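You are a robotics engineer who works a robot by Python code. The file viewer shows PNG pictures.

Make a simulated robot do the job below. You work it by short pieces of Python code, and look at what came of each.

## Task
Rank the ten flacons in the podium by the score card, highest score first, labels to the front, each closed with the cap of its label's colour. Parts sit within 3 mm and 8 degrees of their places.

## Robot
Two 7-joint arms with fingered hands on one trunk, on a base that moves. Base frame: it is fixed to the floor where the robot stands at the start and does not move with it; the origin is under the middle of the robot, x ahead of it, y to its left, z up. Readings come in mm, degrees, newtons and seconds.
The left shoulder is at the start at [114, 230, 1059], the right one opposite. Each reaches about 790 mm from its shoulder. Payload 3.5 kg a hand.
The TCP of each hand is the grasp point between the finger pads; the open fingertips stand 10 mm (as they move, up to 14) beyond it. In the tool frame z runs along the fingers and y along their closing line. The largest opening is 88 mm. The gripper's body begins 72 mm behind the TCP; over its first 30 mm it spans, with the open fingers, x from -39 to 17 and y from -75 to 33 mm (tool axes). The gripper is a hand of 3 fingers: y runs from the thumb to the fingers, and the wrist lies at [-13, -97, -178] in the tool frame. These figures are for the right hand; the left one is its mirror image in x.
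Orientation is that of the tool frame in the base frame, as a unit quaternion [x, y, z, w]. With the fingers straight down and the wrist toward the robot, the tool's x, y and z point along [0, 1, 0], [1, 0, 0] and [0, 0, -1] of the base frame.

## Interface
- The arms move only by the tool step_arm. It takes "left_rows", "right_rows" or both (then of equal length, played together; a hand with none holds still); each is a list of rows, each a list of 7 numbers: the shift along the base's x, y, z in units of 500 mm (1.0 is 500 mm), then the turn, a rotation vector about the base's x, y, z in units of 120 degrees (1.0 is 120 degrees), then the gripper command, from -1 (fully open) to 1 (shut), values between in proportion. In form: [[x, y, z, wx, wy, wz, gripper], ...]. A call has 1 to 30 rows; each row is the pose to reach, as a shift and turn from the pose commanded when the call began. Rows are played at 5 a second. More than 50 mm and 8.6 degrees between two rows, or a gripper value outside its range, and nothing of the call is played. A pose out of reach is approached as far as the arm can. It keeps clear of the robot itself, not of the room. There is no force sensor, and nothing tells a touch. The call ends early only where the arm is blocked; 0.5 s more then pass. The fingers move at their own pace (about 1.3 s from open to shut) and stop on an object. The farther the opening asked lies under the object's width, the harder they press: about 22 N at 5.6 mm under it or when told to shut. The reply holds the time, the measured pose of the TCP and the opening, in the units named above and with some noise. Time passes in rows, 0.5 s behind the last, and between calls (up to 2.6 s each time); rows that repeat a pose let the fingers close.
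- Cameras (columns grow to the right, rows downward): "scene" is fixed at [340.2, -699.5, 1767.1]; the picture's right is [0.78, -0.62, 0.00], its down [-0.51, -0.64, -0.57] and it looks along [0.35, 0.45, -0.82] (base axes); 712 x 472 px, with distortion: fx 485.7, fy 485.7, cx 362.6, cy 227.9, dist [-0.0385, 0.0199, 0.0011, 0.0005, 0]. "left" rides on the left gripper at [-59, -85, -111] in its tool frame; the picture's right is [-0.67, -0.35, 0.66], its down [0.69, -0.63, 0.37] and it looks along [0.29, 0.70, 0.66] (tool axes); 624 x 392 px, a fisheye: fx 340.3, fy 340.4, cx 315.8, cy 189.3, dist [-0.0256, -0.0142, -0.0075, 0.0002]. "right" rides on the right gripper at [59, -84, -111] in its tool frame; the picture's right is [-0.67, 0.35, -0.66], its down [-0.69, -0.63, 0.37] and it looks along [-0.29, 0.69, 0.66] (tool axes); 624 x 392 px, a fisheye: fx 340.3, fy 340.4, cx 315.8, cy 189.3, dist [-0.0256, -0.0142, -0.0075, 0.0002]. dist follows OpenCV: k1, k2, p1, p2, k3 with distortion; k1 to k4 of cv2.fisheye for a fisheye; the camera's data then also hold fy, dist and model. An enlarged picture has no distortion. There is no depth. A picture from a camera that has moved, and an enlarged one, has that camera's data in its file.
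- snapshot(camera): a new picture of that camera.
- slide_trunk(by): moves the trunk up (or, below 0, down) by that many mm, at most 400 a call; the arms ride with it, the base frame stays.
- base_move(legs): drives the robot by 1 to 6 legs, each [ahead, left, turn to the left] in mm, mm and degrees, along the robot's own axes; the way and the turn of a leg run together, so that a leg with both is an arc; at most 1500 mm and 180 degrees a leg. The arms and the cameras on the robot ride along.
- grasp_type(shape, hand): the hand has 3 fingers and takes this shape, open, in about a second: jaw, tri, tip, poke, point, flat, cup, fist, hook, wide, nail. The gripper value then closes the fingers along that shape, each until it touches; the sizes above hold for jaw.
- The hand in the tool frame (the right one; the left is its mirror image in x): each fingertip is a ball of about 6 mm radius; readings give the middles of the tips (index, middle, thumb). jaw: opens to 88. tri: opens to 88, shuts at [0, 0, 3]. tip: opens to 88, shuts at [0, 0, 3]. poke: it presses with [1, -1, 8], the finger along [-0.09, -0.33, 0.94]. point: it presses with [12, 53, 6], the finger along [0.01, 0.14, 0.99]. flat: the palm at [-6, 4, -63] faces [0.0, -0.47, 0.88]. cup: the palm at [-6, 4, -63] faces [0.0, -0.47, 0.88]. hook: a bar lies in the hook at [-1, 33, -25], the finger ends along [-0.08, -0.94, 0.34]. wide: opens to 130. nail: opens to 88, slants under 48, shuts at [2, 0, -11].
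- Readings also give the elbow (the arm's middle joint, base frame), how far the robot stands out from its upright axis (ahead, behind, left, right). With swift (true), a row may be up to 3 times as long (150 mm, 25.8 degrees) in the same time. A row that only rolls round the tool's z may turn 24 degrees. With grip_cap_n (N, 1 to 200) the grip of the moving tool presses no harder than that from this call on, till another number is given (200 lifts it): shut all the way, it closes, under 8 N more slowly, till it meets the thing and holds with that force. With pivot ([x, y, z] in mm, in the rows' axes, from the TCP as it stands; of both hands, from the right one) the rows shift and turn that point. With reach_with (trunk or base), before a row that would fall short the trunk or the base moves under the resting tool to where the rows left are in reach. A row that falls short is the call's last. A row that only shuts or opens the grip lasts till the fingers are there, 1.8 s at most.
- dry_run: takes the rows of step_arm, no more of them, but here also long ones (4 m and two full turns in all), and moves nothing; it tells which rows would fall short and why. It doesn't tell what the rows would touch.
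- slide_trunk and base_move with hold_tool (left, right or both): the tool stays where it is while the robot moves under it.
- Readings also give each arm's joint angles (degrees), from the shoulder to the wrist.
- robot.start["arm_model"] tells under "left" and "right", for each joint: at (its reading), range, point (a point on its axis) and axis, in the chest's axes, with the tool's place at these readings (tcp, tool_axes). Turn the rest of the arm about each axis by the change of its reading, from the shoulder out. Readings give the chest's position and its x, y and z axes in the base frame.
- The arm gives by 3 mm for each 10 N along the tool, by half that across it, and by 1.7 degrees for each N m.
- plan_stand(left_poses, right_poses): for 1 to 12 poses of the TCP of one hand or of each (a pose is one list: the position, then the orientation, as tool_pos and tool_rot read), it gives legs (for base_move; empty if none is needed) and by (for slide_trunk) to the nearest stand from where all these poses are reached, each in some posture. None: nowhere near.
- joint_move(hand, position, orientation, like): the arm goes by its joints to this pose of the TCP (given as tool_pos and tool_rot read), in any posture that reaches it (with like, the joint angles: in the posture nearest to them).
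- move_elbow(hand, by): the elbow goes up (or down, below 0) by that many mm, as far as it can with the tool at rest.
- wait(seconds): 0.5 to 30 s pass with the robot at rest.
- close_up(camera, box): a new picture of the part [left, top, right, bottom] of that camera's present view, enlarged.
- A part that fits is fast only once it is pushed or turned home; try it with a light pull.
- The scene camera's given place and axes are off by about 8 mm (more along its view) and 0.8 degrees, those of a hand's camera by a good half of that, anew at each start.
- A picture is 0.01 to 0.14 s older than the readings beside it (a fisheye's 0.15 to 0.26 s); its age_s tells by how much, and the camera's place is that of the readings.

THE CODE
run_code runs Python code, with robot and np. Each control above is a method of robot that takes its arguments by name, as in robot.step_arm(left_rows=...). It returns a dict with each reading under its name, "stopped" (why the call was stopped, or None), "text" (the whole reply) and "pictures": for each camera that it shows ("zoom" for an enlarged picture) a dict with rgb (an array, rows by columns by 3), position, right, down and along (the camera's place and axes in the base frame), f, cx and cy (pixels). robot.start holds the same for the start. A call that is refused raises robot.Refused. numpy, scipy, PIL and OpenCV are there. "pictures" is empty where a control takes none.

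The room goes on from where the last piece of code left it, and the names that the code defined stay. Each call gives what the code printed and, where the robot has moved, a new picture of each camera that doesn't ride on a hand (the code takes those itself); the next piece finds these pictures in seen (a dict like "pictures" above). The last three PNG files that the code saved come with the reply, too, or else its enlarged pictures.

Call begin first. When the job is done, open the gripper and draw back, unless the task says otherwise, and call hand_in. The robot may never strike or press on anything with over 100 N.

Request:
begin()

```text
The code runs in /workdir/runs/start0.
t: 0.0
left_tool_pos: [482.7, -4.1, 1157.8]
left_tool_rot: [0.706, 0.708, -0.001, -0.001]
left_finger_gap: 87.8
left_shape: jaw
left_fingertips: [[-4.9, 49.5, 2.6], [9.2, 50.1, 3.4], [-0.1, -50.2, 1.1]]
left_joint angles: [146.5, 47.3, -77.4, 93.2, 135.3, -115.6, 116.7]
left_elbow: [325.9, 278.1, 1268.0]
right_tool_pos: [379.1, -412.2, 1095.7]
right_tool_rot: [0.706, 0.708, 0.001, -0.001]
right_finger_gap: 87.2
right_shape: jaw
right_fingertips: [[4.6, 49.1, 2.2], [-9.2, 50.0, 2.5], [0.2, -49.5, 1.1]]
right_joint angles: [73.0, 146.9, -39.6, 119.4, 150.3, -71.5, 29.5]
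right_elbow: [1.1, -446.1, 1218.9]
trunk travel left (down, up): [-125.0, 330.0]
robot x, y, heading: [1.2, 1.0, -0.1]
stands out: [546.0, 238.0, 337.0, 518.0]
chest position: [58.0, -1.5, 1039.2]
chest axes: [[0.9587, 0.0004, -0.2843], [0.0, 1.0, 0.0013], [0.2843, -0.0012, 0.9587]]
at 0 s; pictures: scene
```

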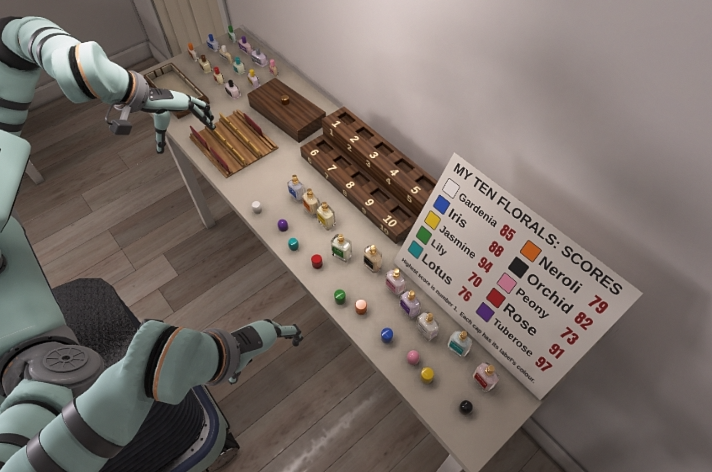

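```python
from PIL import Image
print(robot.start.keys())
print(robot.start['arm_model'])
s=robot.start['pictures']['scene']
print({k:v for k,v in s.items() if k!='rgb'})
def save(p,name):
    Image.fromarray(p['rgb']).save(name)
r=robot.close_up(camera='scene',box=[390,140,650,410]); print(r['text']); save(r['pictures']['zoom'],'a.png')
r=robot.close_up(camera='scene',box=[240,160,420,320]); save(r['pictures']['zoom'],'b.png')
r=robot.close_up(camera='scene',box=[330,255,510,425]); save(r['pictures']['zoom'],'c.png')
print({k:(v if k!='rgb' else v.shape) for k,v in r['pictures']['zoom'].items()})
```

```text
dict_keys(['stopped', 'text', 't', 'left_tool_pos', 'left_tool_rot', 'left_finger_gap', 'left_shape', 'left_fingertips', 'left_joint angles', 'left_elbow', 'right_tool_pos', 'right_tool_rot', 'right_finger_gap', 'right_shape', 'right_fingertips', 'right_joint angles', 'right_elbow', 'trunk travel left (down, up)', 'robot x, y, heading', 'stands out', 'chest position', 'chest axes', 'pictures', 'arm_model'])
{'left': {'at': [146.45, 47.32, -77.41, 93.21, 135.32, -115.65, 116.72], 'range': [[-66.0, 170.0], [-23.0, 147.0], [-147.0, 147.0], [2.0, 144.0], [-164.0, 164.0], [-164.0, 164.0], [-172.0, 172.0]], 'point': [[36.6, 174.3, 0.3], [47.5, 231.0, 35.2], [90.5, 255.1, 110.9], [193.3, 283.7, 295.0], [212.7, 200.6, 338.7], [224.6, 10.9, 379.5], [268.9, 10.9, 346.9]], 'axis': [[0.0006, -0.9557, -0.2944], [-0.8351, -0.1624, 0.5256], [-0.4755, -0.2675, -0.8381], [0.8753, -0.0486, -0.4811], [-0.0612, 0.9758, -0.2098], [-0.8616, 0.3882, -0.327], [-0.8052, 0.0008, 0.593]], 'slides': [False, False, False, False, False, False, False], 'tcp': [368.3, -2.0, 236.9], 'tool_axes': [[-0.0005, 1.0, -0.002], [0.9582, 0.001, 0.2862], [0.2862, -0.0018, -0.9582]]}, 'right': {'at': [73.04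, 146.92, -39.56, 119.44, 150.33, -71.55, 29.53], 'range': [[-66.0, 170.0], [-23.0, 147.0], [-147.0, 147.0], [2.0, 144.0], [-164.0, 164.0], [-164.0, 164.0], [-172.0, 172.0]], 'point': [[36.5, -171.7, 0.7], [55.5, -234.9, 14.3], [0.1, -296.2, 50.9], [-109.1, -445.5, 156.0], [-32.1, -452.0, 212.9], [143.5, -423.1, 291.2], [187.7, -423.1, 258.5]], 'axis': [[-0.0012, -0.955, 0.2967], [-0.289, -0.2837, -0.9143], [-0.6129, -0.6789, 0.4043], [-0.383, 0.7028, 0.5995], [0.9032, 0.1485, 0.4028], [0.6567, -0.7527, 0.0469], [0.8046, 0.0004, -0.5938]], 'slides': [False, False, False, False, False, False, False], 'tcp': [287.0, -410.4, 148.3], 'tool_axes': [[-0.001, 1.0, -0.0007], [0.9585, 0.0012, 0.2852], [0.2852, -0.0004, -0.9585]]}}
{'position': array([ 340.2, -699.5, 1767.1]), 'right': array([ 0.7828, -0.6223,  0.    ]), 'down': array([-0.5118, -0.6439, -0.5688]), 'along': array([ 0.3539,  0.4452, -0.8225]), 'f': 485.7, 'cx': 362.6, 'cy': 227.9, 'fy': 485.7, 'dist': array([-0.0385,  0.0199,  0.0011,  0.0005,  0.    ]), 'model': 'radial', 'age_s': 0.046}
1.74 times; it has an f, cx and cy of its own
{'position': array([ 340.2, -699.5, 1767.1]), 'right': array([ 0.7828, -0.6223,  0.    ]), 'down': array([-0.5118, -0.6439, -0.5688]), 'along': array([ 0.3539,  0.4452, -0.8225]), 'f': 1345.7, 'cx': 195.7, 'cy': -75.1, 'age_s': 0.046, 'rgb': (475, 712, 3)}
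at 0 s; pictures: a.png, b.png, c.png
```

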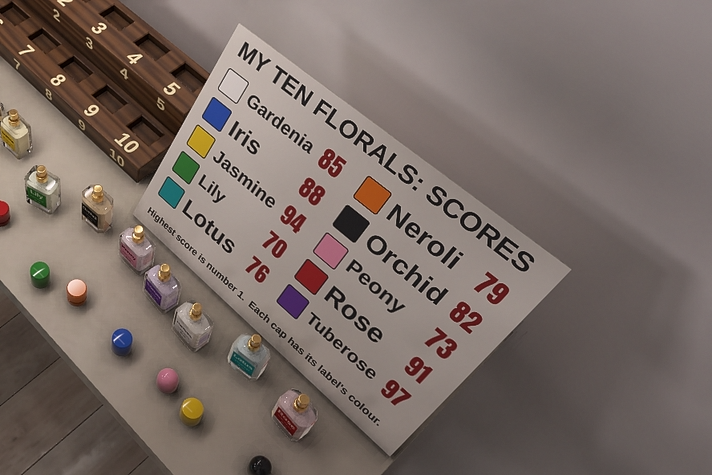

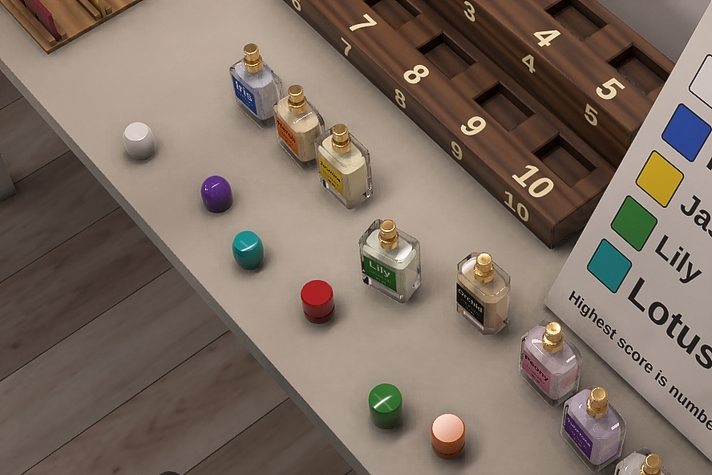

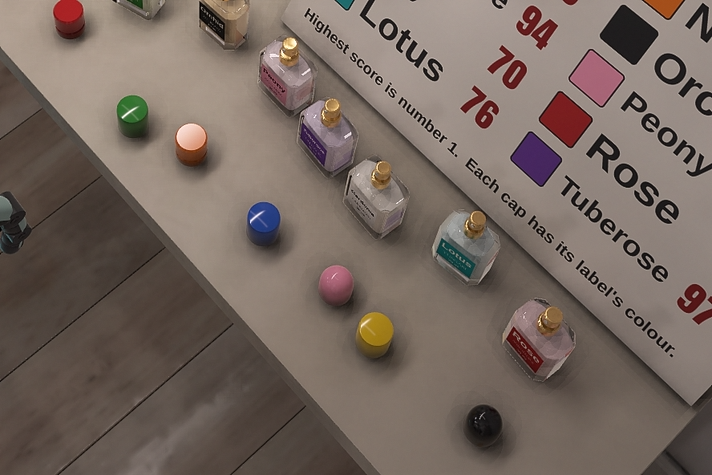

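```python
r=robot.close_up(camera='scene',box=[285,95,455,255]); save(r['pictures']['zoom'],'a.png'); Z0=r['pictures']['zoom']
r=robot.snapshot(camera='left'); L0=r['pictures']['left']; save(L0,'b.png'); print(r['text'])
r=robot.snapshot(camera='right'); R0=r['pictures']['right']; save(R0,'c.png')
for p in (Z0,L0,R0): print({k:(v if k!='rgb' else v.shape) for k,v in p.items()})
```

```text
taken
{'position': array([ 340.2, -699.5, 1767.1]), 'right': array([ 0.7828, -0.6223,  0.    ]), 'down': array([-0.5118, -0.6439, -0.5688]), 'along': array([ 0.3539,  0.4452, -0.8225]), 'f': 1434.7, 'cx': 334.1, 'cy': 394.5, 'age_s': 0.046, 'rgb': (475, 712, 3)}
{'position': array([ 397.6,  -63.8, 1268.6]), 'right': array([-0.3476, -0.6702, -0.6557]), 'down': array([-0.6319,  0.6841, -0.3644]), 'along': array([ 0.6927,  0.2877, -0.6613]), 'f': 340.3, 'cx': 315.8, 'cy': 189.3, 'fy': 340.4, 'dist': array([-0.0256, -0.0142, -0.0075,  0.0002]), 'model': 'fisheye', 'age_s': 0.221, 'rgb': (392, 624, 3)}
{'position': array([ 296.5, -354.6, 1208.3]), 'right': array([ 0.351 , -0.6705,  0.6537]), 'down': array([-0.6294, -0.6858, -0.3654]), 'along': array([ 0.6933, -0.2831, -0.6627]), 'f': 340.3, 'cx': 315.8, 'cy': 189.3, 'fy': 340.4, 'dist': array([-0.0256, -0.0142, -0.0075,  0.0002]), 'model': 'fisheye', 'age_s': 0.235, 'rgb': (392, 624, 3)}
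at 0 s; pictures: a.png, b.png, c.png
```

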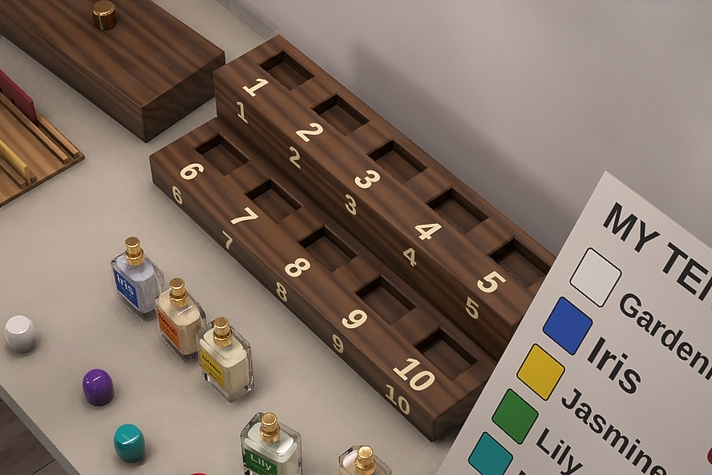

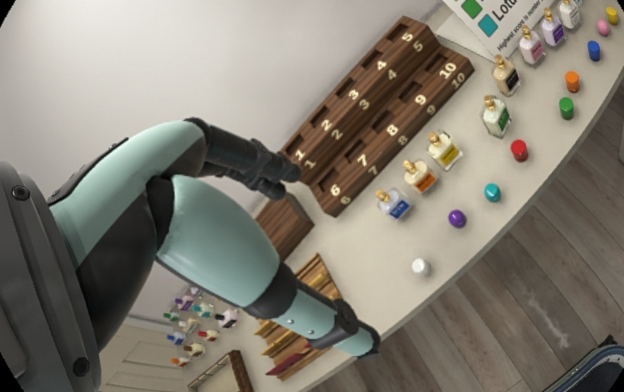

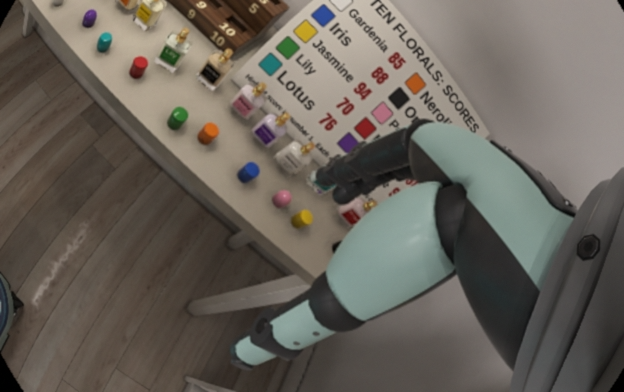

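```python
import cv2, json, pickle
from scipy.spatial.transform import Rotation as Rot
from scipy.optimize import least_squares
np.set_printoptions(precision=1,suppress=True,linewidth=150)
def Rcam(p):
    M=np.array([p['right'],p['down'],p['along']],float)
    U,_,Vt=np.linalg.svd(M); return U@Vt
def ray(p,u,v):
    fx=p['f']; fy=p.get('fy',fx)
    K=np.array([[fx,0,p['cx']],[0,fy,p['cy']],[0,0,1.]])
    pt=np.array([[[u,v]]],float)
    m=p.get('model')
    if m=='fisheye':
        x=(u-p['cx'])/fx; y=(v-p['cy'])/fy; td=np.hypot(x,y); k=p['dist']; t=td
        for i in range(20):
            t=td/(1+k[0]*t**2+k[1]*t**4+k[2]*t**6+k[3]*t**8)
        d=np.array([np.sin(t)*x/max(td,1e-9),np.sin(t)*y/max(td,1e-9),np.cos(t)])
    elif m=='radial':
        q=cv2.undistortPoints(pt,K,np.array(p['dist']))[0,0]; d=np.array([q[0],q[1],1])
    else:
        d=np.array([(u-p['cx'])/fx,(v-p['cy'])/fy,1])
    d=Rcam(p).T@d
    return np.array(p['position'],float),d/np.linalg.norm(d)
def proj(p,X):
    X=np.atleast_2d(np.array(X,float)); c=(X-p['position'])@Rcam(p).T
    fx=p['f']; fy=p.get('fy',fx); m=p.get('model')
    if m=='fisheye':
        r=np.hypot(c[:,0],c[:,1]); t=np.arctan2(r,c[:,2]); k=p['dist']
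        td=t*(1+k[0]*t**2+k[1]*t**4+k[2]*t**6+k[3]*t**8)
        x=td*c[:,0]/np.maximum(r,1e-9); y=td*c[:,1]/np.maximum(r,1e-9)
    else:
        x=c[:,0]/c[:,2]; y=c[:,1]/c[:,2]
        if m=='radial':
            k1,k2,p1,p2,k3=p['dist']; r2=x*x+y*y; g=1+k1*r2+k2*r2**2+k3*r2**3
            x,y=x*g+2*p1*x*y+p2*(r2+2*x*x), y*g+p1*(r2+2*y*y)+2*p2*x*y
    return np.stack([fx*x+p['cx'],fy*y+p['cy']],1)
def onz(p,u,v,z):
    o,d=ray(p,u,v); return o+d*(z-o[2])/d[2]
def tri(obs):
    A=np.zeros((3,3));b=np.zeros(3);rs=[]
    for p,u,v in obs:
        o,d=ray(p,u,v); M=np.eye(3)-np.outer(d,d); A+=M;b+=M@o; rs.append((o,M))
    X=np.linalg.solve(A,b)
    return X,np.array([np.linalg.norm(M@(X-o)) for o,M in rs])
S0=robot.start['pictures']['scene']
obs={'purple':[(S0,282.5,225),(L0,457,218),(R0,89,18)],
'teal':[(S0,293.5,243.5),(L0,492,192.5),(R0,104.5,42)],
'red':[(S0,317,261),(L0,519,150.5),(R0,138.5,67)],
'green':[(S0,340,296.5),(L0,566.5,108),(R0,177.5,118)],
'orange':[(S0,361,307),(L0,572.5,81.5),(R0,208,133)],
'blue':[(S0,387,335),(L0,594,50),(R0,248.5,172)],
'pink':[(S0,413.5,357),(L0,603,28),(R0,282,199)],
'yellow':[(S0,427.5,375),(L0,612,15),(R0,302,219)],
'white':[(S0,256.5,207),(L0,421,266.5)],
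'n10':[(Z0,414,374),(L0,448,69.5),(R0,222,28)],
'n6':[(Z0,192,171),(L0,336,190)],
'n1':[(Z0,257,87),(L0,300,156)],
'n5':[(Z0,491,282),(L0,408,36)],
}
for k,o in obs.items(): print(k,*tri(o))
```

```text
purple [612.9 -42.  810.6] [11.9  7.8  7.5]
teal [ 603.9 -104.8  810.7] [10.7  6.7  6.9]
red [ 619.8 -178.9  810.9] [10.6  6.4  7. ]
green [ 606.7 -285.   810.6] [9.8 5.5 7.2]
orange [ 627.4 -333.4  811. ] [10.   5.3  7.5]
blue [ 629.5 -419.   811.9] [8.8 5.1 6.9]
pink [ 642.4 -488.6  806.8] [8.  4.5 6.1]
yellow [ 637.9 -534.7  811.4] [7.8 4.7 6.5]
white [597.3  46.2 798. ] [9. 9.]
n10 [ 808.7 -205.8  837.6] [13.4  9.6 12.7]
n6 [801.3  82.9 834.4] [10. 10.]
n1 [878.7  88.5 886.5] [10.6 10.6]
n5 [ 889.8 -210.2  890.7] [9.2 9.2]
at 0 s; pictures: none, as the robot has not moved
```

```python
import time
for n,(u,v,z) in {'edge1':(210,182,797),'edge2':(330,316,797),'edge3':(465,470,797),'cornerR':(541,401,797),'cardBL':(393,258,797),'cardBR':(541,400,797),'basefront':(235,445,100),'basefront2':(130,290,200),'basefront3':(205,385,250)}.items(): print(n,onz(S0,u,v,z))
print('card TL',tri([(S0,455,153),(R0,321,-20)]))
print('card TR',tri([(S0,642,293),(R0,490,137)]))
qd=[0.7071,0.7071,0,0]
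def ps(**k):
    r=robot.plan_stand(**k); print(r['text'])
ps(right_poses=[[915,90,950]+qd,[915,-210,950]+qd,[835,90,890]+qd,[835,-210,890]+qd,[600,46,815]+qd,[640,-600,815]+qd,[720,-600,840]+qd,[915,90,1050]+qd])
ps(right_poses=[[915,90,950]+qd,[915,-210,950]+qd,[835,90,890]+qd,[835,-210,890]+qd,[915,90,1050]+qd])
ps(left_poses=[[915,90,950]+qd,[915,-210,950]+qd,[835,90,890]+qd,[835,-210,890]+qd,[915,90,1050]+qd])
```

```text
edge1 [536.5 187.8 797. ]
edge2 [ 558.6 -311.6  797. ]
edge3 [ 570.5 -708.6  797. ]
cornerR [ 774.8 -714.7  797. ]
cardBL [ 760.  -285.1  797. ]
cardBR [ 776.3 -713.4  797. ]
basefront [ 210.2 -204.7  100. ]
basefront2 [182.5 460.5 200. ]
basefront3 [237.1 -38.5 250. ]
card TL (array([ 963.3, -242. ,  982.2]), array([1.9, 1.9]))
card TR (array([ 919.3, -699.4, 1066.6]), array([3.5, 3.5]))
legs: [[300.0, -75.0, 0.0], [0.0, 0.0, 30.0]]
by: 0.0
legs: [[300.0, 150.0, 0.0]]
by: 0.0
legs: [[300.0, -225.0, 0.0]]
by: 0.0
at 0 s; pictures: scene
```

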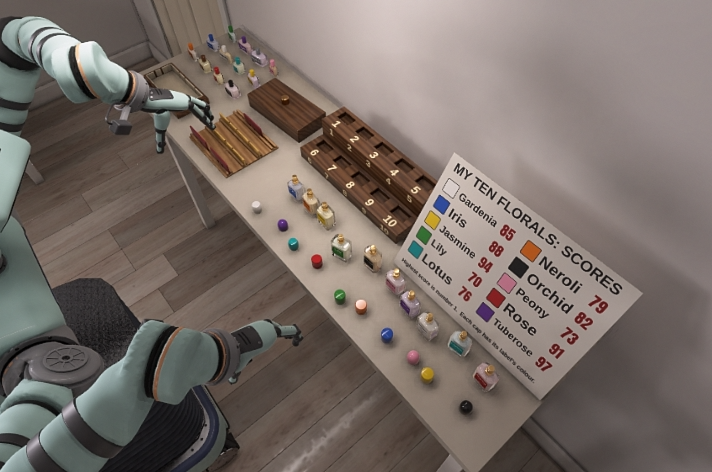

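```python
ST={k:v for k,v in robot.start.items() if k not in('pictures',)}
def upd(r):
    for k,v in r.items():
        if k not in ('pictures',): ST[k]=v
    return r
def pose(h): return np.array(ST[h+'_tool_pos'],float),Rot.from_quat(ST[h+'_tool_rot'])
def brief():
    for h in ('left','right'):
        p,R=pose(h); print(h,p,'rot vs down',np.degrees((R*RD.inv()).as_rotvec()),'gap',ST[h+'_finger_gap'],'j',ST[h+'_joint angles'],'elb',ST[h+'_elbow'])
    print('t',ST['t'],'base',ST['robot x, y, heading'],'chest',ST['chest position'],'trunk',ST['trunk travel left (down, up)'],'out',ST['stands out'])
RD=Rot.from_matrix(np.array([[0,1,0],[1,0,0],[0,0,-1.]]).T)
r=upd(robot.base_move(legs=[[200,0,0]])); print(r['text']); print(r['pictures'].keys())
brief()
```

```text
t: 2.2
left_tool_pos: [682.0, -4.9, 1157.6]
left_tool_rot: [0.707, 0.708, 0.0, -0.001]
left_finger_gap: 87.8
left_shape: jaw
left_fingertips: [[-4.9, 49.5, 2.6], [9.2, 50.1, 3.4], [-0.1, -50.2, 1.1]]
left_joint angles: [146.6, 47.3, -77.5, 93.3, 135.5, -115.7, 116.8]
left_elbow: [526.9, 280.9, 1267.2]
right_tool_pos: [577.2, -413.4, 1095.8]
right_tool_rot: [0.706, 0.708, 0.001, -0.002]
right_finger_gap: 87.3
right_shape: jaw
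right_fingertips: [[4.6, 49.1, 2.2], [-9.2, 50.0, 2.5], [0.2, -49.5, 1.1]]
right_joint angles: [73.1, 147.0, -39.6, 119.5, 150.5, -71.6, 29.5]
right_elbow: [195.9, -446.8, 1219.8]
trunk travel left (down, up): [-125.0, 330.0]
robot x, y, heading: [200.4, 2.5, -0.0]
stands out: [545.0, 238.0, 337.0, 518.0]
chest position: [257.4, -0.8, 1039.8]
chest axes: [[0.9587, 0.0002, -0.2843], [0.0002, 1.0, 0.0012], [0.2843, -0.0012, 0.9587]]
dict_keys([])
left [ 682.    -4.9 1157.6] rot vs down [0.1 0.1 0.1] gap 87.8 j [146.6, 47.3, -77.5, 93.3, 135.5, -115.7, 116.8] elb [526.9, 280.9, 1267.2]
right [ 577.2 -413.4 1095.8] rot vs down [0.2 0.1 0.2] gap 87.3 j [73.1, 147.0, -39.6, 119.5, 150.5, -71.6, 29.5] elb [195.9, -446.8, 1219.8]
t 2.2 base [200.4, 2.5, -0.0] chest [257.4, -0.8, 1039.8] trunk [-125.0, 330.0] out [545.0, 238.0, 337.0, 518.0]
at 2 s; pictures: scene
```

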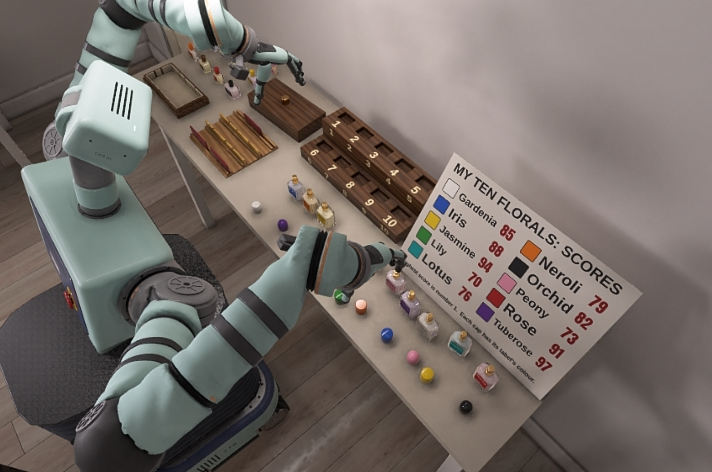

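```python
P=[];
for i in range(8):
    r=upd(robot.wait(seconds=0.5)); P.append(list(r['left_tool_pos'])+list(r['right_tool_pos'])+list(r['robot x, y, heading'])+[r['right_finger_gap']])
P=np.array(P); print(P); print(P.std(0)*10)
print(r['right_tool_rot'],type(r['right_tool_rot']))
r=robot.snapshot(camera='left'); L1=r['pictures']['left']; save(L1,'b.png'); print(r.keys())
r=robot.snapshot(camera='right'); R1=r['pictures']['right']; save(R1,'c.png')
for i in range(4):
    p=robot.snapshot(camera='right')['pictures']['right']; print(repr(p['position'].tolist()),p['along'].tolist(),p['right'].tolist())
```

```text
[[ 681.8   -5.8 1158.6  579.5 -413.3 1096.1  200.2    2.5   -0.    87.3]
 [ 681.7   -5.8 1158.7  579.3 -413.3 1096.1  200.2    2.5   -0.    87.3]
 [ 681.5   -5.8 1158.8  579.1 -413.3 1096.2  200.2    2.5   -0.    87.3]
 [ 681.4   -5.8 1158.8  579.1 -413.3 1096.2  200.2    2.5   -0.    87.3]
 [ 681.4   -5.8 1158.8  579.1 -413.3 1096.2  200.2    2.5   -0.    87.3]
 [ 681.4   -5.8 1158.8  579.1 -413.3 1096.2  200.2    2.5   -0.    87.3]
 [ 681.4   -5.8 1158.8  579.1 -413.3 1096.2  200.2    2.5   -0.    87.3]
 [ 681.4   -5.8 1158.8  579.1 -413.3 1096.2  200.2    2.5   -0.    87.3]]
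[1.5 0.  0.7 1.4 0.  0.4 0.  0.  0.  0. ]
[0.706, 0.708, 0.001, -0.002] <class 'list'>
dict_keys(['stopped', 'text', 'taken', 'pictures'])
[493.8, -354.5, 1205.1] [0.694, -0.2815, -0.6626] [0.3515, -0.6708, 0.6531]
[493.8, -354.5, 1205.1] [0.694, -0.2815, -0.6626] [0.3515, -0.6708, 0.6531]
[493.8, -354.5, 1205.1] [0.694, -0.2815, -0.6626] [0.3515, -0.6708, 0.6531]
[493.8, -354.5, 1205.1] [0.694, -0.2815, -0.6626] [0.3515, -0.6708, 0.6531]
at 6 s; pictures: scene, b.png, c.png
```

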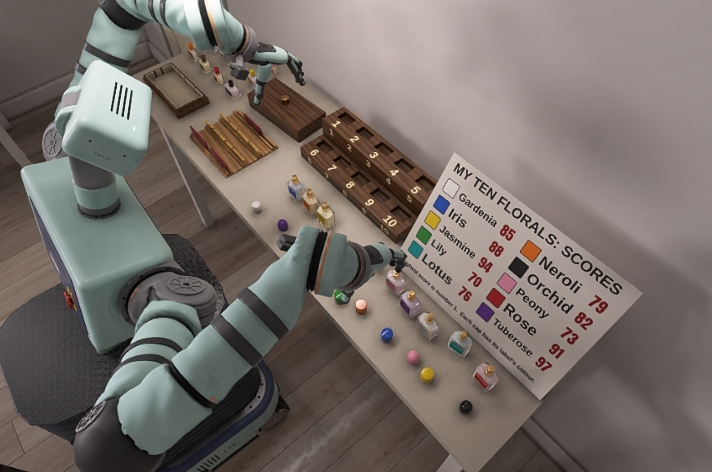

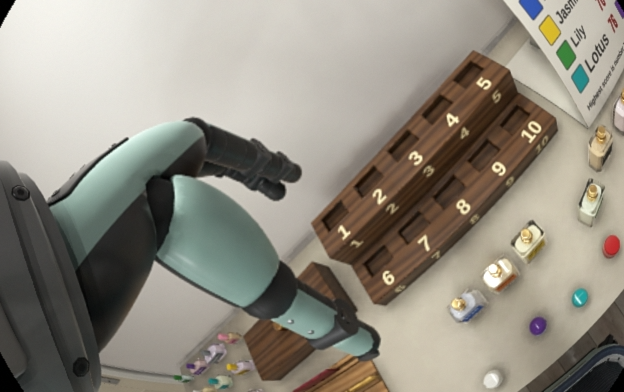

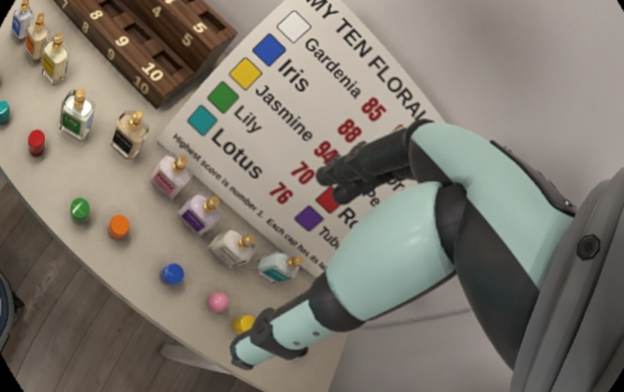

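```python
CMD={}; GRIP={'left':-1.,'right':-1.}
def sync(h):
    p,R=pose(h); CMD[h]=[p.copy(),R]
CMD['left']=[np.array([681.7,-4.5,1158.2]),RD]; CMD['right']=[np.array([578.7,-412.5,1096.]),RD]
def RR(yaw=0,pitch=0,roll=0):
    # yaw about z; pitch>0: fingers point forward; roll about x
    return Rot.from_euler('z',yaw,degrees=True)*Rot.from_euler('y',-pitch,degrees=True)*Rot.from_euler('x',roll,degrees=True)*RD
def gval(gap): return float(np.clip(1-2*gap/88.,-1,1))
def path(h,wps,step=40,astep=7.5):
    p0,R0_=CMD[h]; out=[]; pc,Rc=p0,R0_
    for w in wps:
        p=np.array(w[0],float); R=w[1] if len(w)>1 and w[1] is not None else Rc
        st=w[2] if len(w)>2 else step
        rv=(R*Rc.inv()).as_rotvec()
        n=max(1,int(np.ceil(max(np.linalg.norm(p-pc)/st,np.degrees(np.linalg.norm(rv))/astep))))
        for i in range(1,n+1):
            out.append((pc+(p-pc)*i/n,Rot.from_rotvec(rv*i/n)*Rc))
        pc,Rc=p,R
    return out
def torows(h,pts,g):
    p0,R0_=CMD[h]
    return [list(map(float,(p-p0)/500))+list(map(float,np.degrees((R*R0_.inv()).as_rotvec())/120))+[float(g)] for p,R in pts]
def dry(h,wps,show=True):
    pts=path(h,wps,step=80,astep=15)
    r=robot.dry_run(**{h+'_rows':torows(h,pts[:30],GRIP[h])})
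    if show: print(r['text'])
    return r
LOG=[]
def go(h,wps,step=40,astep=7.5,g=None,hold=0,quiet=False,**kw):
    if g is not None: GRIP[h]=g
    pts=path(h,wps,step,astep); pts+= [pts[-1]]*hold
    while pts:
        ch,pts=pts[:30],pts[30:]
        r=upd(robot.step_arm(**{h+'_rows':torows(h,ch,GRIP[h])},**kw))
        CMD[h]=[ch[-1][0].copy(),ch[-1][1]]
        p,R=pose(h); e=p-CMD[h][0]; er=np.degrees((R*CMD[h][1].inv()).as_rotvec())
        LOG.append((h,CMD[h][0].copy(),CMD[h][1],p,R,list(ST[h+'_joint angles']),list(ST['chest position']),ST['chest axes']))
        if r['stopped'] or np.linalg.norm(e)>8:
            print('STOP',r['stopped'],r['text']); raise RuntimeError('stopped')
    if not quiet: print(h,'at',p,'err',e,'rot err',er,'gap',ST[h+'_finger_gap'],'j',ST[h+'_joint angles'])
    return r
AM=robot.start['arm_model']
def fk(h,q,chest=None,axes=None,allp=False):
    m=AM[h]; R=np.eye(3); t=np.zeros(3); pts=[]
    for i in range(7):
        a=np.array(m['axis'][i]); a=a/np.linalg.norm(a); c=np.array(m['point'][i])
        pts.append(R@c+t)
        Ri=Rot.from_rotvec(a*np.radians(q[i]-m['at'][i])).as_matrix()
        t=R@(c-Ri@c)+t; R=R@Ri
    C=np.array(ST['chest axes'] if axes is None else axes).T; c0=np.array(ST['chest position'] if chest is None else chest)
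    p=C@(R@np.array(m['tcp'])+t)+c0; Rt=C@R@np.array(m['tool_axes']).T
    if allp: return p,Rt,np.array([C@x+c0 for x in pts])
    return p,Rt
for h in ('left','right'):
    p,Rt,pts=fk(h,ST[h+'_joint angles'],allp=True); print(p,np.round(Rt,2).tolist()); print(pts)
dry('right',[([700,-300,1050],RR()),([700,-300,900],RR())])
dry('right',[([700,-200,1050],RR()),([915,-200,1050],RR())])
dry('right',[([700,-200,1050],RR()),([835,80,1050],RR()),([835,80,900],RR())])
dry('left',[([700,50,1050],RR()),([915,80,1050],RR()),([915,80,950],RR())])
dry('left',[([600,50,1050],RR()),([600,50,815],RR())])
```

```text
[ 677.6   -3.  1162. ] [[-0.0, 1.0, 0.0], [1.0, 0.0, 0.0], [0.0, 0.0, -1.0]]
[[ 292.4  173.4 1029.9]
 [ 312.8  230.1 1060.4]
 [ 375.5  254.  1120.8]
 [ 526.3  282.3 1268.2]
 [ 557.4  199.1 1304.4]
 [ 580.5    9.4 1339.7]
 [ 613.6    9.5 1295.8]]
[ 574.4 -411.6 1099.5] [[-0.0, 1.0, -0.0], [1.0, 0.0, 0.0], [0.0, -0.0, -1.0]]
[[ 292.4 -172.6 1029.9]
 [ 314.4 -235.8 1037.4]
 [ 271.7 -297.2 1088.2]
 [ 197.  -446.7 1219.8]
 [ 287.  -453.3 1252.4]
 [ 477.7 -424.7 1277.5]
 [ 510.7 -424.6 1233.5]]
every row is in reach
right fingertips at the last pose, as now bent (base frame): [[747.0, -295.0, 899.0], [748.0, -309.0, 898.0], [648.0, -300.0, 900.0]]
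every row is in reach
right fingertips at the last pose, as now bent (base frame): [[962.0, -195.0, 1049.0], [963.0, -209.0, 1048.0], [863.0, -200.0, 1050.0]]
right hand would fall short: row 7, 8, 9, 10 (row 7: the arm would meet the other arm; short by 76.0 mm and 0.0 degrees; another posture of the arm reaches the last pose; with reach_with the robot looks for a place from which the rows are in reach)
right fingertips at the last pose, as now bent (base frame): [[882.0, 85.0, 899.0], [883.0, 71.0, 898.0], [783.0, 80.0, 900.0]]
every row is in reach
left fingertips at the last pose, as now bent (base frame): [[962.0, 76.0, 949.0], [963.0, 90.0, 948.0], [863.0, 81.0, 950.0]]
every row is in reach
left fingertips at the last pose, as now bent (base frame): [[647.0, 46.0, 814.0], [648.0, 60.0, 813.0], [548.0, 51.0, 815.0]]
at 6 s; pictures: scene
```

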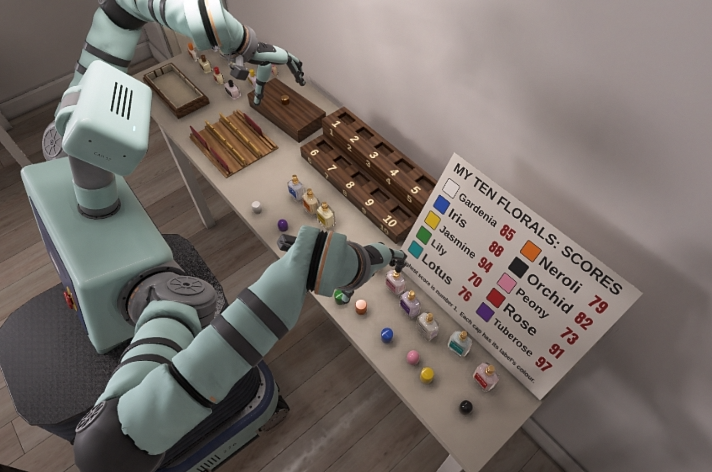

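```python
go('left',[([690,20,1020],RR())],hold=2)
t0=time.time()
L2=robot.snapshot(camera='left')['pictures']['left']; save(L2,'a.png'); print(time.time()-t0)
r=robot.close_up(camera='left',box=[330,100,540,232]); p=r['pictures']['zoom']; save(p,'b.png'); print(r['text'],time.time()-t0)
print({k:(v.tolist() if isinstance(v,np.ndarray) and k!='rgb' else (v.shape if k=='rgb' else v)) for k,v in p.items()})
print({k:(v.tolist() if isinstance(v,np.ndarray) and k!='rgb' else (v.shape if k=='rgb' else v)) for k,v in L2.items()})
r=robot.close_up(camera='left',box=[440,260,624,392]); p=r['pictures']['zoom']; save(p,'c.png'); print(r['text'])
print({k:(v.tolist() if isinstance(v,np.ndarray) and k!='rgb' else (v.shape if k=='rgb' else v)) for k,v in p.items()})
```

```text
left at [ 688.8   20.8 1019.7] err [-1.2  0.8 -0.3] rot err [0.1 0.1 0.2] gap 87.8 j [130.7, 52.0, -80.1, 114.6, 115.6, -104.6, 125.2]
1.4307920932769775
2.36 times; it has an f, cx and cy of its own 3.214570999145508
{'position': [605.2, -38.5, 1130.7], 'right': [-0.3472, -0.67, -0.6562], 'down': [-0.6313, 0.6843, -0.3647], 'along': [0.6934, 0.2876, -0.6607], 'f': 803.6, 'cx': -33.9, 'cy': 382.0, 'age_s': 0.231, 'rgb': (624, 624, 3)}
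{'position': [605.2, -38.5, 1130.7], 'right': [-0.3472, -0.67, -0.6562], 'down': [-0.6313, 0.6843, -0.3647], 'along': [0.6934, 0.2876, -0.6607], 'f': 340.3, 'cx': 315.8, 'cy': 189.3, 'fy': 340.4, 'dist': [-0.0256, -0.0142, -0.0075, 0.0002], 'model': 'fisheye', 'age_s': 0.231, 'rgb': (392, 624, 3)}
0.95 times; it has an f, cx and cy of its own
{'position': [605.2, -38.5, 1130.7], 'right': [-0.3472, -0.67, -0.6562], 'down': [-0.6313, 0.6843, -0.3647], 'along': [0.6934, 0.2876, -0.6607], 'f': 324.6, 'cx': -72.3, 'cy': -72.3, 'age_s': 0.231, 'rgb': (624, 624, 3)}
at 8 s; pictures: scene, a.png, b.png, c.png
```

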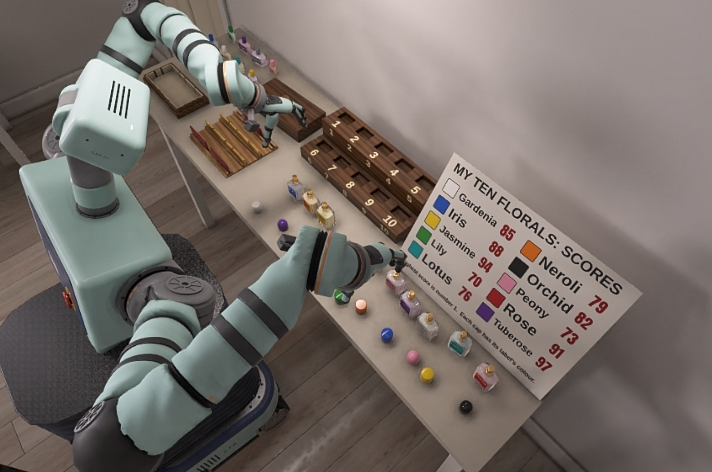

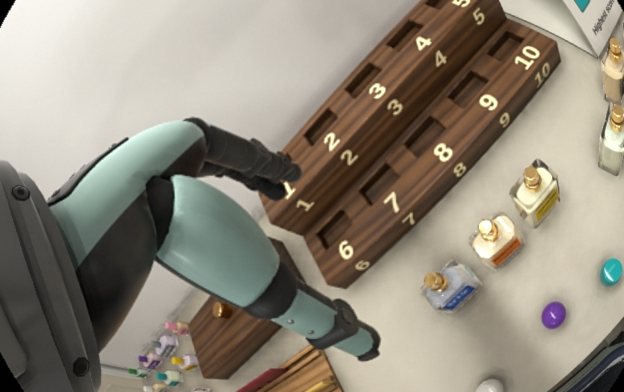

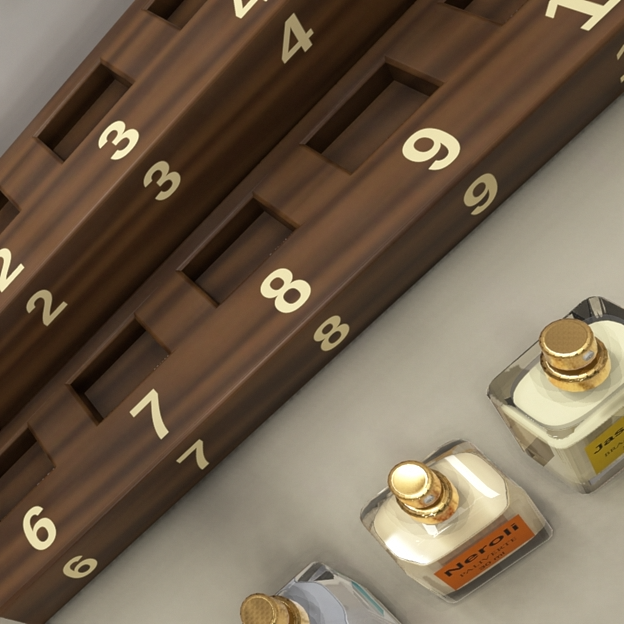

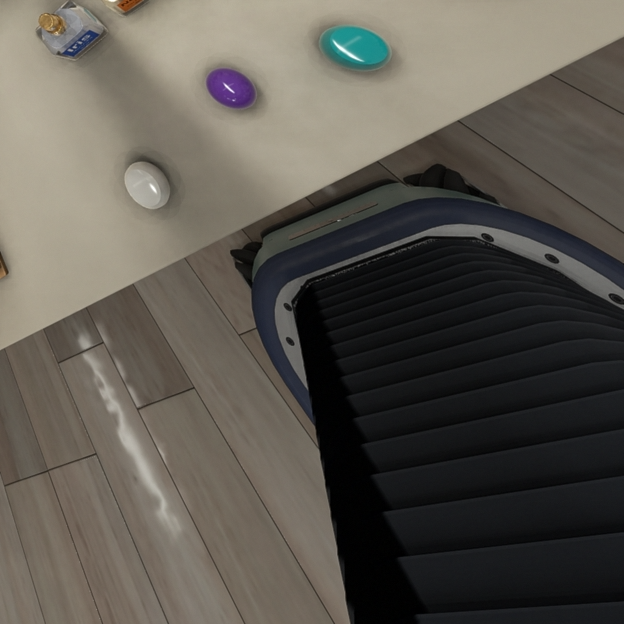

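```python
from PIL import ImageDraw
def warp(p,O,ex,ey,w,h,s):
    # plane view: pixel (i,j) -> O+ex*(i-(W-1)/2)/s+ey*(j-(H-1)/2)/s
    W,H=int(round(w*s)),int(round(h*s))
    ii,jj=np.meshgrid((np.arange(W)-(W-1)/2)/s,(np.arange(H)-(H-1)/2)/s)
    X=np.array(O,float)+ii[...,None]*np.array(ex,float)+jj[...,None]*np.array(ey,float)
    uv=proj(p,X.reshape(-1,3)).reshape(H,W,2).astype(np.float32)
    front=((X-p['position'])@Rcam(p)[2])>1
    ok=front&(uv[...,0]>=0)&(uv[...,1]>=0)&(uv[...,0]<=p['rgb'].shape[1]-1)&(uv[...,1]<=p['rgb'].shape[0]-1)
    im=cv2.remap(p['rgb'],uv[...,0],uv[...,1],cv2.INTER_CUBIC); im[~ok]=0
    return im,ok,X
def topview(ps,c,w,h,s,grid=10):
    # up = +x, right = -y
    if isinstance(ps,dict): ps=[ps]
    out=None
    for p in ps:
        im,ok,X=warp(p,c,[0,-1,0],[-1,0,0],w,h,s)
        if out is None: out=im
        else: out[ok]=im[ok]
    I=Image.fromarray(out); d=ImageDraw.Draw(I,'RGBA'); H,W=out.shape[:2]
    if grid:
        for y in np.arange(np.ceil((c[1]-w/2)/grid)*grid,c[1]+w/2,grid):
            i=(c[1]-y)*s+(W-1)/2; d.line([(i,0),(i,H)],fill=(0,255,255,70)); 
            if grid*s>28 or round(y/grid)%2==0: d.text((i+1,0),'%d'%y,fill=(255,255,0,255))
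        for x in np.arange(np.ceil((c[0]-h/2)/grid)*grid,c[0]+h/2,grid):
            j=(c[0]-x)*s+(H-1)/2; d.line([(0,j),(W,j)],fill=(0,255,255,70)); d.text((0,j),'%d'%x,fill=(255,255,0,255))
    return I
topview(Z0,[850,-60,837],440,220,2.5,20).save('a.png')
topview(L2,[850,-60,837],440,220,2.5,20).save('b.png')
topview(L1,[850,-60,837],440,220,2.5,20).save('c.png')
```

```text
at 8 s; pictures: a.png, b.png, c.png
```

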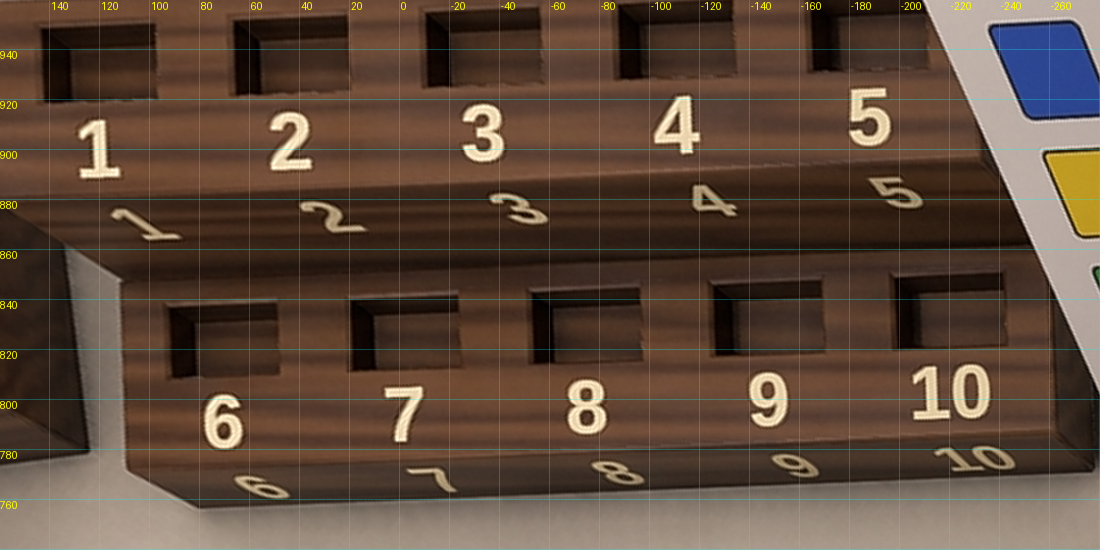

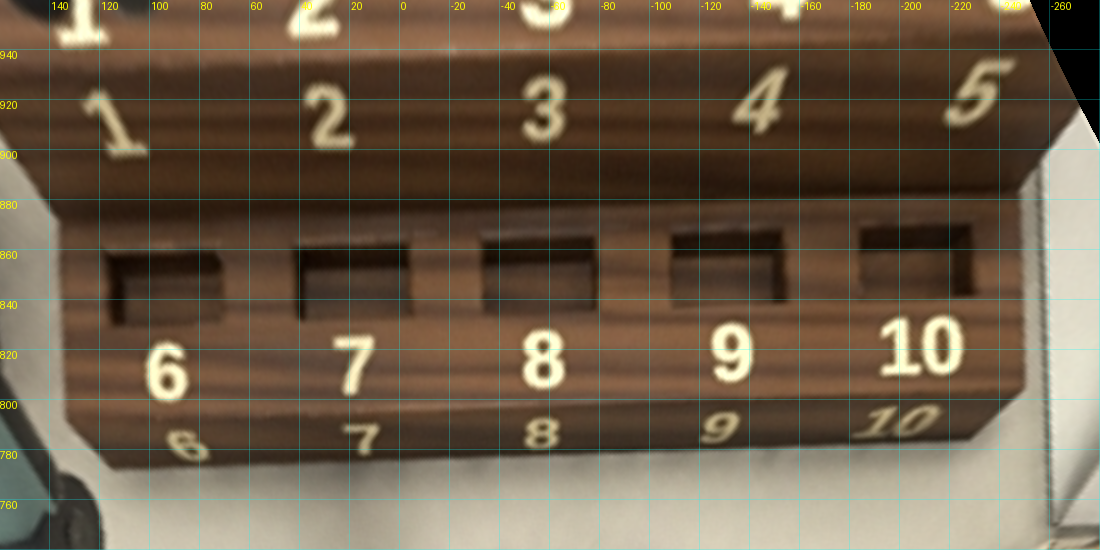

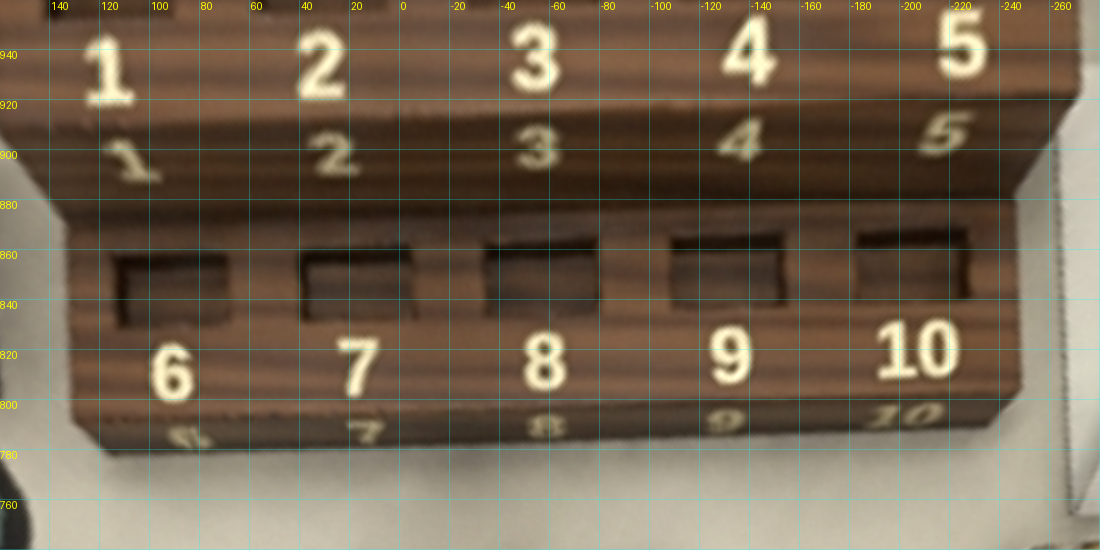

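```python
LM0={}
for i in range(5):
    y=86-74.2*i; dx=2.3*i
    LM0['T%d'%(i+6)]=np.array([806+dx,y,837.]); LM0['F%d'%(i+6)]=np.array([788+dx,y,818.])
    LM0['T%d'%(i+1)]=np.array([881+dx,y+2.3,887.]); LM0['F%d'%(i+1)]=np.array([864+dx,y+2.3,868.])
VIEWS=[]
def cover(cam,full,pts,size=190,marg=22):
    uv=proj(full,pts); H,W=full['rgb'].shape[:2]
    c=(np.array(pts)-full['position'])@Rcam(full)[2]
    uv=uv[(uv[:,0]>8)&(uv[:,0]<W-8)&(uv[:,1]>8)&(uv[:,1]<H-8)&(c>0)]
    boxes=[]
    while len(uv):
        a=uv[np.argmin(uv[:,0])]; grp=[a]
        for q in uv[np.argsort(np.linalg.norm(uv-a,axis=1))]:
            g=np.array(grp+[q])
            if np.ptp(g,axis=0).max()<=size-2*marg: grp.append(q)
        g=np.array(grp); lo=g.min(0); hi=g.max(0)
        uv=uv[~((uv>=lo)&(uv<=hi)).all(1)]
        boxes.append([int(max(0,lo[0]-marg)),int(max(0,lo[1]-marg)),int(min(W,hi[0]+marg)),int(min(H,hi[1]+marg))])
    return boxes
def capture(cam,pts=None,size=190,marg=24,tag=''):
    full=robot.snapshot(camera=cam)['pictures'][cam]
    v={'cam':cam,'full':full,'zooms':[],'tag':tag,'t':ST['t']}
    if cam!='scene':
        v['tool']=pose(cam); v['cmd']=(CMD[cam][0].copy(),CMD[cam][1]); v['q']=list(ST[cam+'_joint angles']); v['chest']=(list(ST['chest position']),ST['chest axes'])
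    if pts is not None:
        for b in cover(cam,full,pts,size,marg):
            try: v['zooms'].append(robot.close_up(camera=cam,box=b)['pictures']['zoom'])
            except robot.Refused as e: print('refused',b,e)
    VIEWS.append(v); return v
def sheet(ims,cols,name,scale=1.0):
    ims=[np.array(i) for i in ims]
    if scale!=1: ims=[cv2.resize(i,None,fx=scale,fy=scale,interpolation=cv2.INTER_AREA) for i in ims]
    h=max(i.shape[0] for i in ims); w=max(i.shape[1] for i in ims); rows=(len(ims)+cols-1)//cols
    out=np.zeros((rows*h,cols*w,3),np.uint8)
    for k,i in enumerate(ims): out[k//cols*h:k//cols*h+i.shape[0],k%cols*w:k%cols*w+i.shape[1]]=i[...,:3]
    Image.fromarray(out).save(name)
PTS=np.array(list(LM0.values()))
capture('left',PTS)
posesL=[([760,60,1040],RR(0,0,0)),([720,120,1010],RR(-30,10,0)),([740,-40,1040],RR(25,0,0)),([660,60,1000],RR(-10,20,0)),([780,40,1060],RR(0,-10,15)),([720,20,1080],RR(0,5,-20))]
for p,R in posesL:
    t=dry('left',[(p,R)],show=False)['text']
    if 'every row is in reach' not in t: print(p,t); continue
    go('left',[(p,R)],hold=3); capture('left',PTS)
sheet([v['full']['rgb'] for v in VIEWS],3,'a.png',0.7)
print([len(v['zooms']) for v in VIEWS])
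```

```text
left at [ 759.6   60.  1041.1] err [-0.4  0.   1.1] rot err [0.1 0.2 0.2] gap 87.8 j [125.5, 55.6, -77.0, 102.8, 112.7, -102.8, 108.1]
left at [ 718.7  120.5 1011.4] err [-1.3  0.5  1.4] rot err [ 0.1 -0.1  0.1] gap 87.8 j [103.8, 78.5, -60.7, 125.2, 98.3, -75.0, 70.1]
left at [ 739.6  -40.1 1041.4] err [-0.4 -0.1  1.4] rot err [0.2 0.1 0.4] gap 87.8 j [140.2, 31.7, -90.2, 84.7, 128.7, -115.1, 142.2]
left at [ 658.4   61.3 1001.5] err [-1.6  1.3  1.5] rot err [ 0.2  0.1 -0. ] gap 87.8 j [127.7, 64.4, -80.5, 141.9, 90.4, -102.4, 133.5]
left at [ 778.2   39.9 1061.2] err [-1.8 -0.1  1.2] rot err [0.2 0.1 0.2] gap 87.8 j [135.7, 40.3, -86.2, 77.4, 130.3, -116.4, 96.3]
left at [ 718.    20.7 1083.1] err [-2.   0.7  3.1] rot err [0.1 0.2 0. ] gap 87.8 j [126.3, 61.9, -71.4, 114.2, 106.6, -88.5, 118.7]
[3, 3, 2, 3, 2, 3, 2]
at 20 s; pictures: scene, a.png
```

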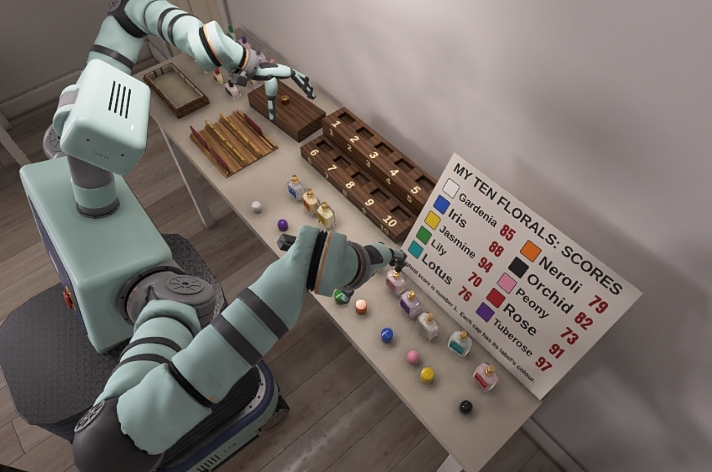

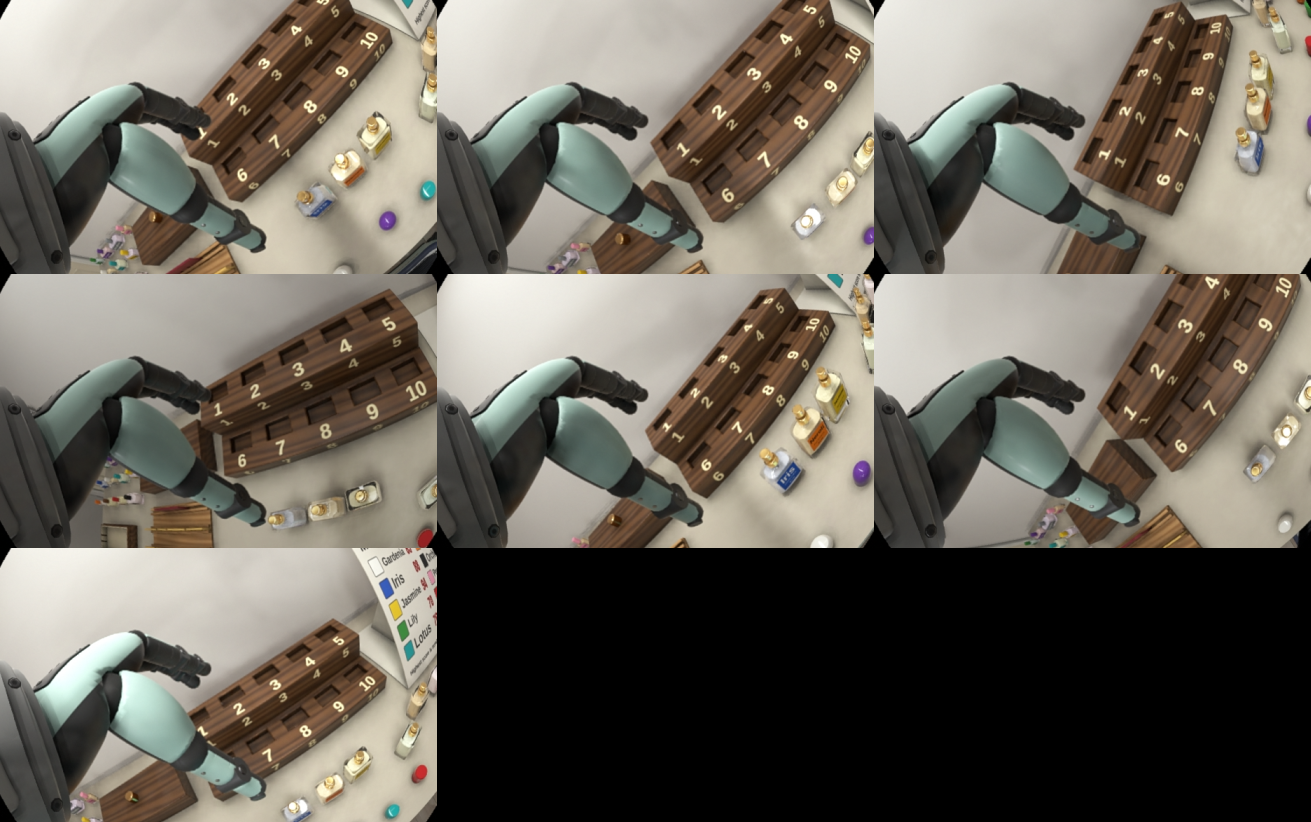

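```python
def ok(h,wps):
    t=dry(h,wps,show=False)['text']
    if 'every row is in reach' not in t: print('DRY',[np.round(w[0]).tolist() for w in wps],t); return False
    return True
if ok('left',[([680,280,1080],RR(-15))]): go('left',[([680,280,1080],RR(-15))])
capture('scene',PTS,size=110,marg=12)
posesR=[([680,-200,1050],RR()),([760,-180,1040],RR(0,0,0)),([720,-230,1030],RR(30,10,0)),([740,-80,1040],RR(-25,0,0)),([660,-170,1000],RR(10,20,0)),([780,-160,1060],RR(0,-10,-15)),([720,-140,1080],RR(0,5,20)),([760,-60,1000],RR(0,0,0))]
n0=len(VIEWS)
for p,R in posesR:
    if not ok('right',[(p,R)]): continue
    go('right',[(p,R)],hold=3); capture('right',PTS)
sheet([v['full']['rgb'] for v in VIEWS[n0:]],3,'a.png',0.7)
print([len(v['zooms']) for v in VIEWS])
```

```text
left at [ 679.4  282.4 1081.5] err [-0.6  2.4  1.5] rot err [-0.3 -0.  -0.1] gap 87.8 j [114.1, 101.6, -62.6, 118.2, 129.3, -92.3, 60.8]
right at [ 678.3 -202.  1049.9] err [-1.7 -2.  -0.1] rot err [0.1 0.1 0.2] gap 87.8 j [6.0, 142.5, 34.8, 118.9, 127.7, -64.8, 77.5]
right at [ 757.3 -181.3 1042. ] err [-2.7 -1.3  2. ] rot err [0.1 0.1 0.2] gap 87.8 j [-25.4, 146.4, 61.1, 100.4, 120.5, -71.5, 77.8]
right at [ 716.8 -229.8 1030.2] err [-3.2  0.2  0.2] rot err [0.  0.2 0. ] gap 87.8 j [-31.3, 122.3, 66.3, 113.7, 118.5, -53.2, 34.4]
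DRY [[740, -80, 1040]] right hand would fall short: row 3, 4 (row 3: joint 2 at its end (1 is at the shoulder); short by 21.0 mm and 7.0 degrees; another posture of the arm reaches the last pose; with reach_with the robot looks for a place from which the rows are in reach)
right fingertips at the last pose, as now bent (base frame): [[785.0, -96.0, 1039.0], [780.0, -109.0, 1038.0], [693.0, -58.0, 1040.0]]
right at [ 658.1 -169.3 1002.6] err [-1.9  0.7  2.6] rot err [ 0.  0. -0.] gap 87.8 j [-25.6, 127.1, 65.6, 141.8, 81.1, -70.0, 107.1]
DRY [[780, -160, 1060]] right hand would fall short: row 2, 3 (row 2: joint 2 at its end (1 is at the shoulder); short by 4.0 mm and 1.0 degrees; another posture of the arm reaches the last pose; with reach_with the robot looks for a place from which the rows are in reach)
right fingertips at the last pose, as now bent (base frame): [[826.0, -155.0, 1050.0], [827.0, -169.0, 1052.0], [729.0, -160.0, 1069.0]]
right at [ 717.8 -139.1 1080.8] err [-2.2  0.9  0.8] rot err [-0.  -0.   0.1] gap 87.8 j [-25.2, 135.7, 70.3, 111.3, 116.9, -62.6, 88.1]
DRY [[760, -60, 1000]] right hand would fall short: row 1, 2 (row 1: joint 2 at its end (1 is at the shoulder); short by 6.0 mm and 1.0 degrees; another posture of the arm reaches the last pose; with reach_with the robot looks for a place from which the rows are in reach)
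right fingertips at the last pose, as now bent (base frame): [[807.0, -55.0, 999.0], [808.0, -69.0, 998.0], [708.0, -60.0, 1000.0]]
[3, 3, 2, 3, 2, 3, 2, 2, 2, 3, 2, 3, 2]
at 33 s; pictures: scene, a.png
```

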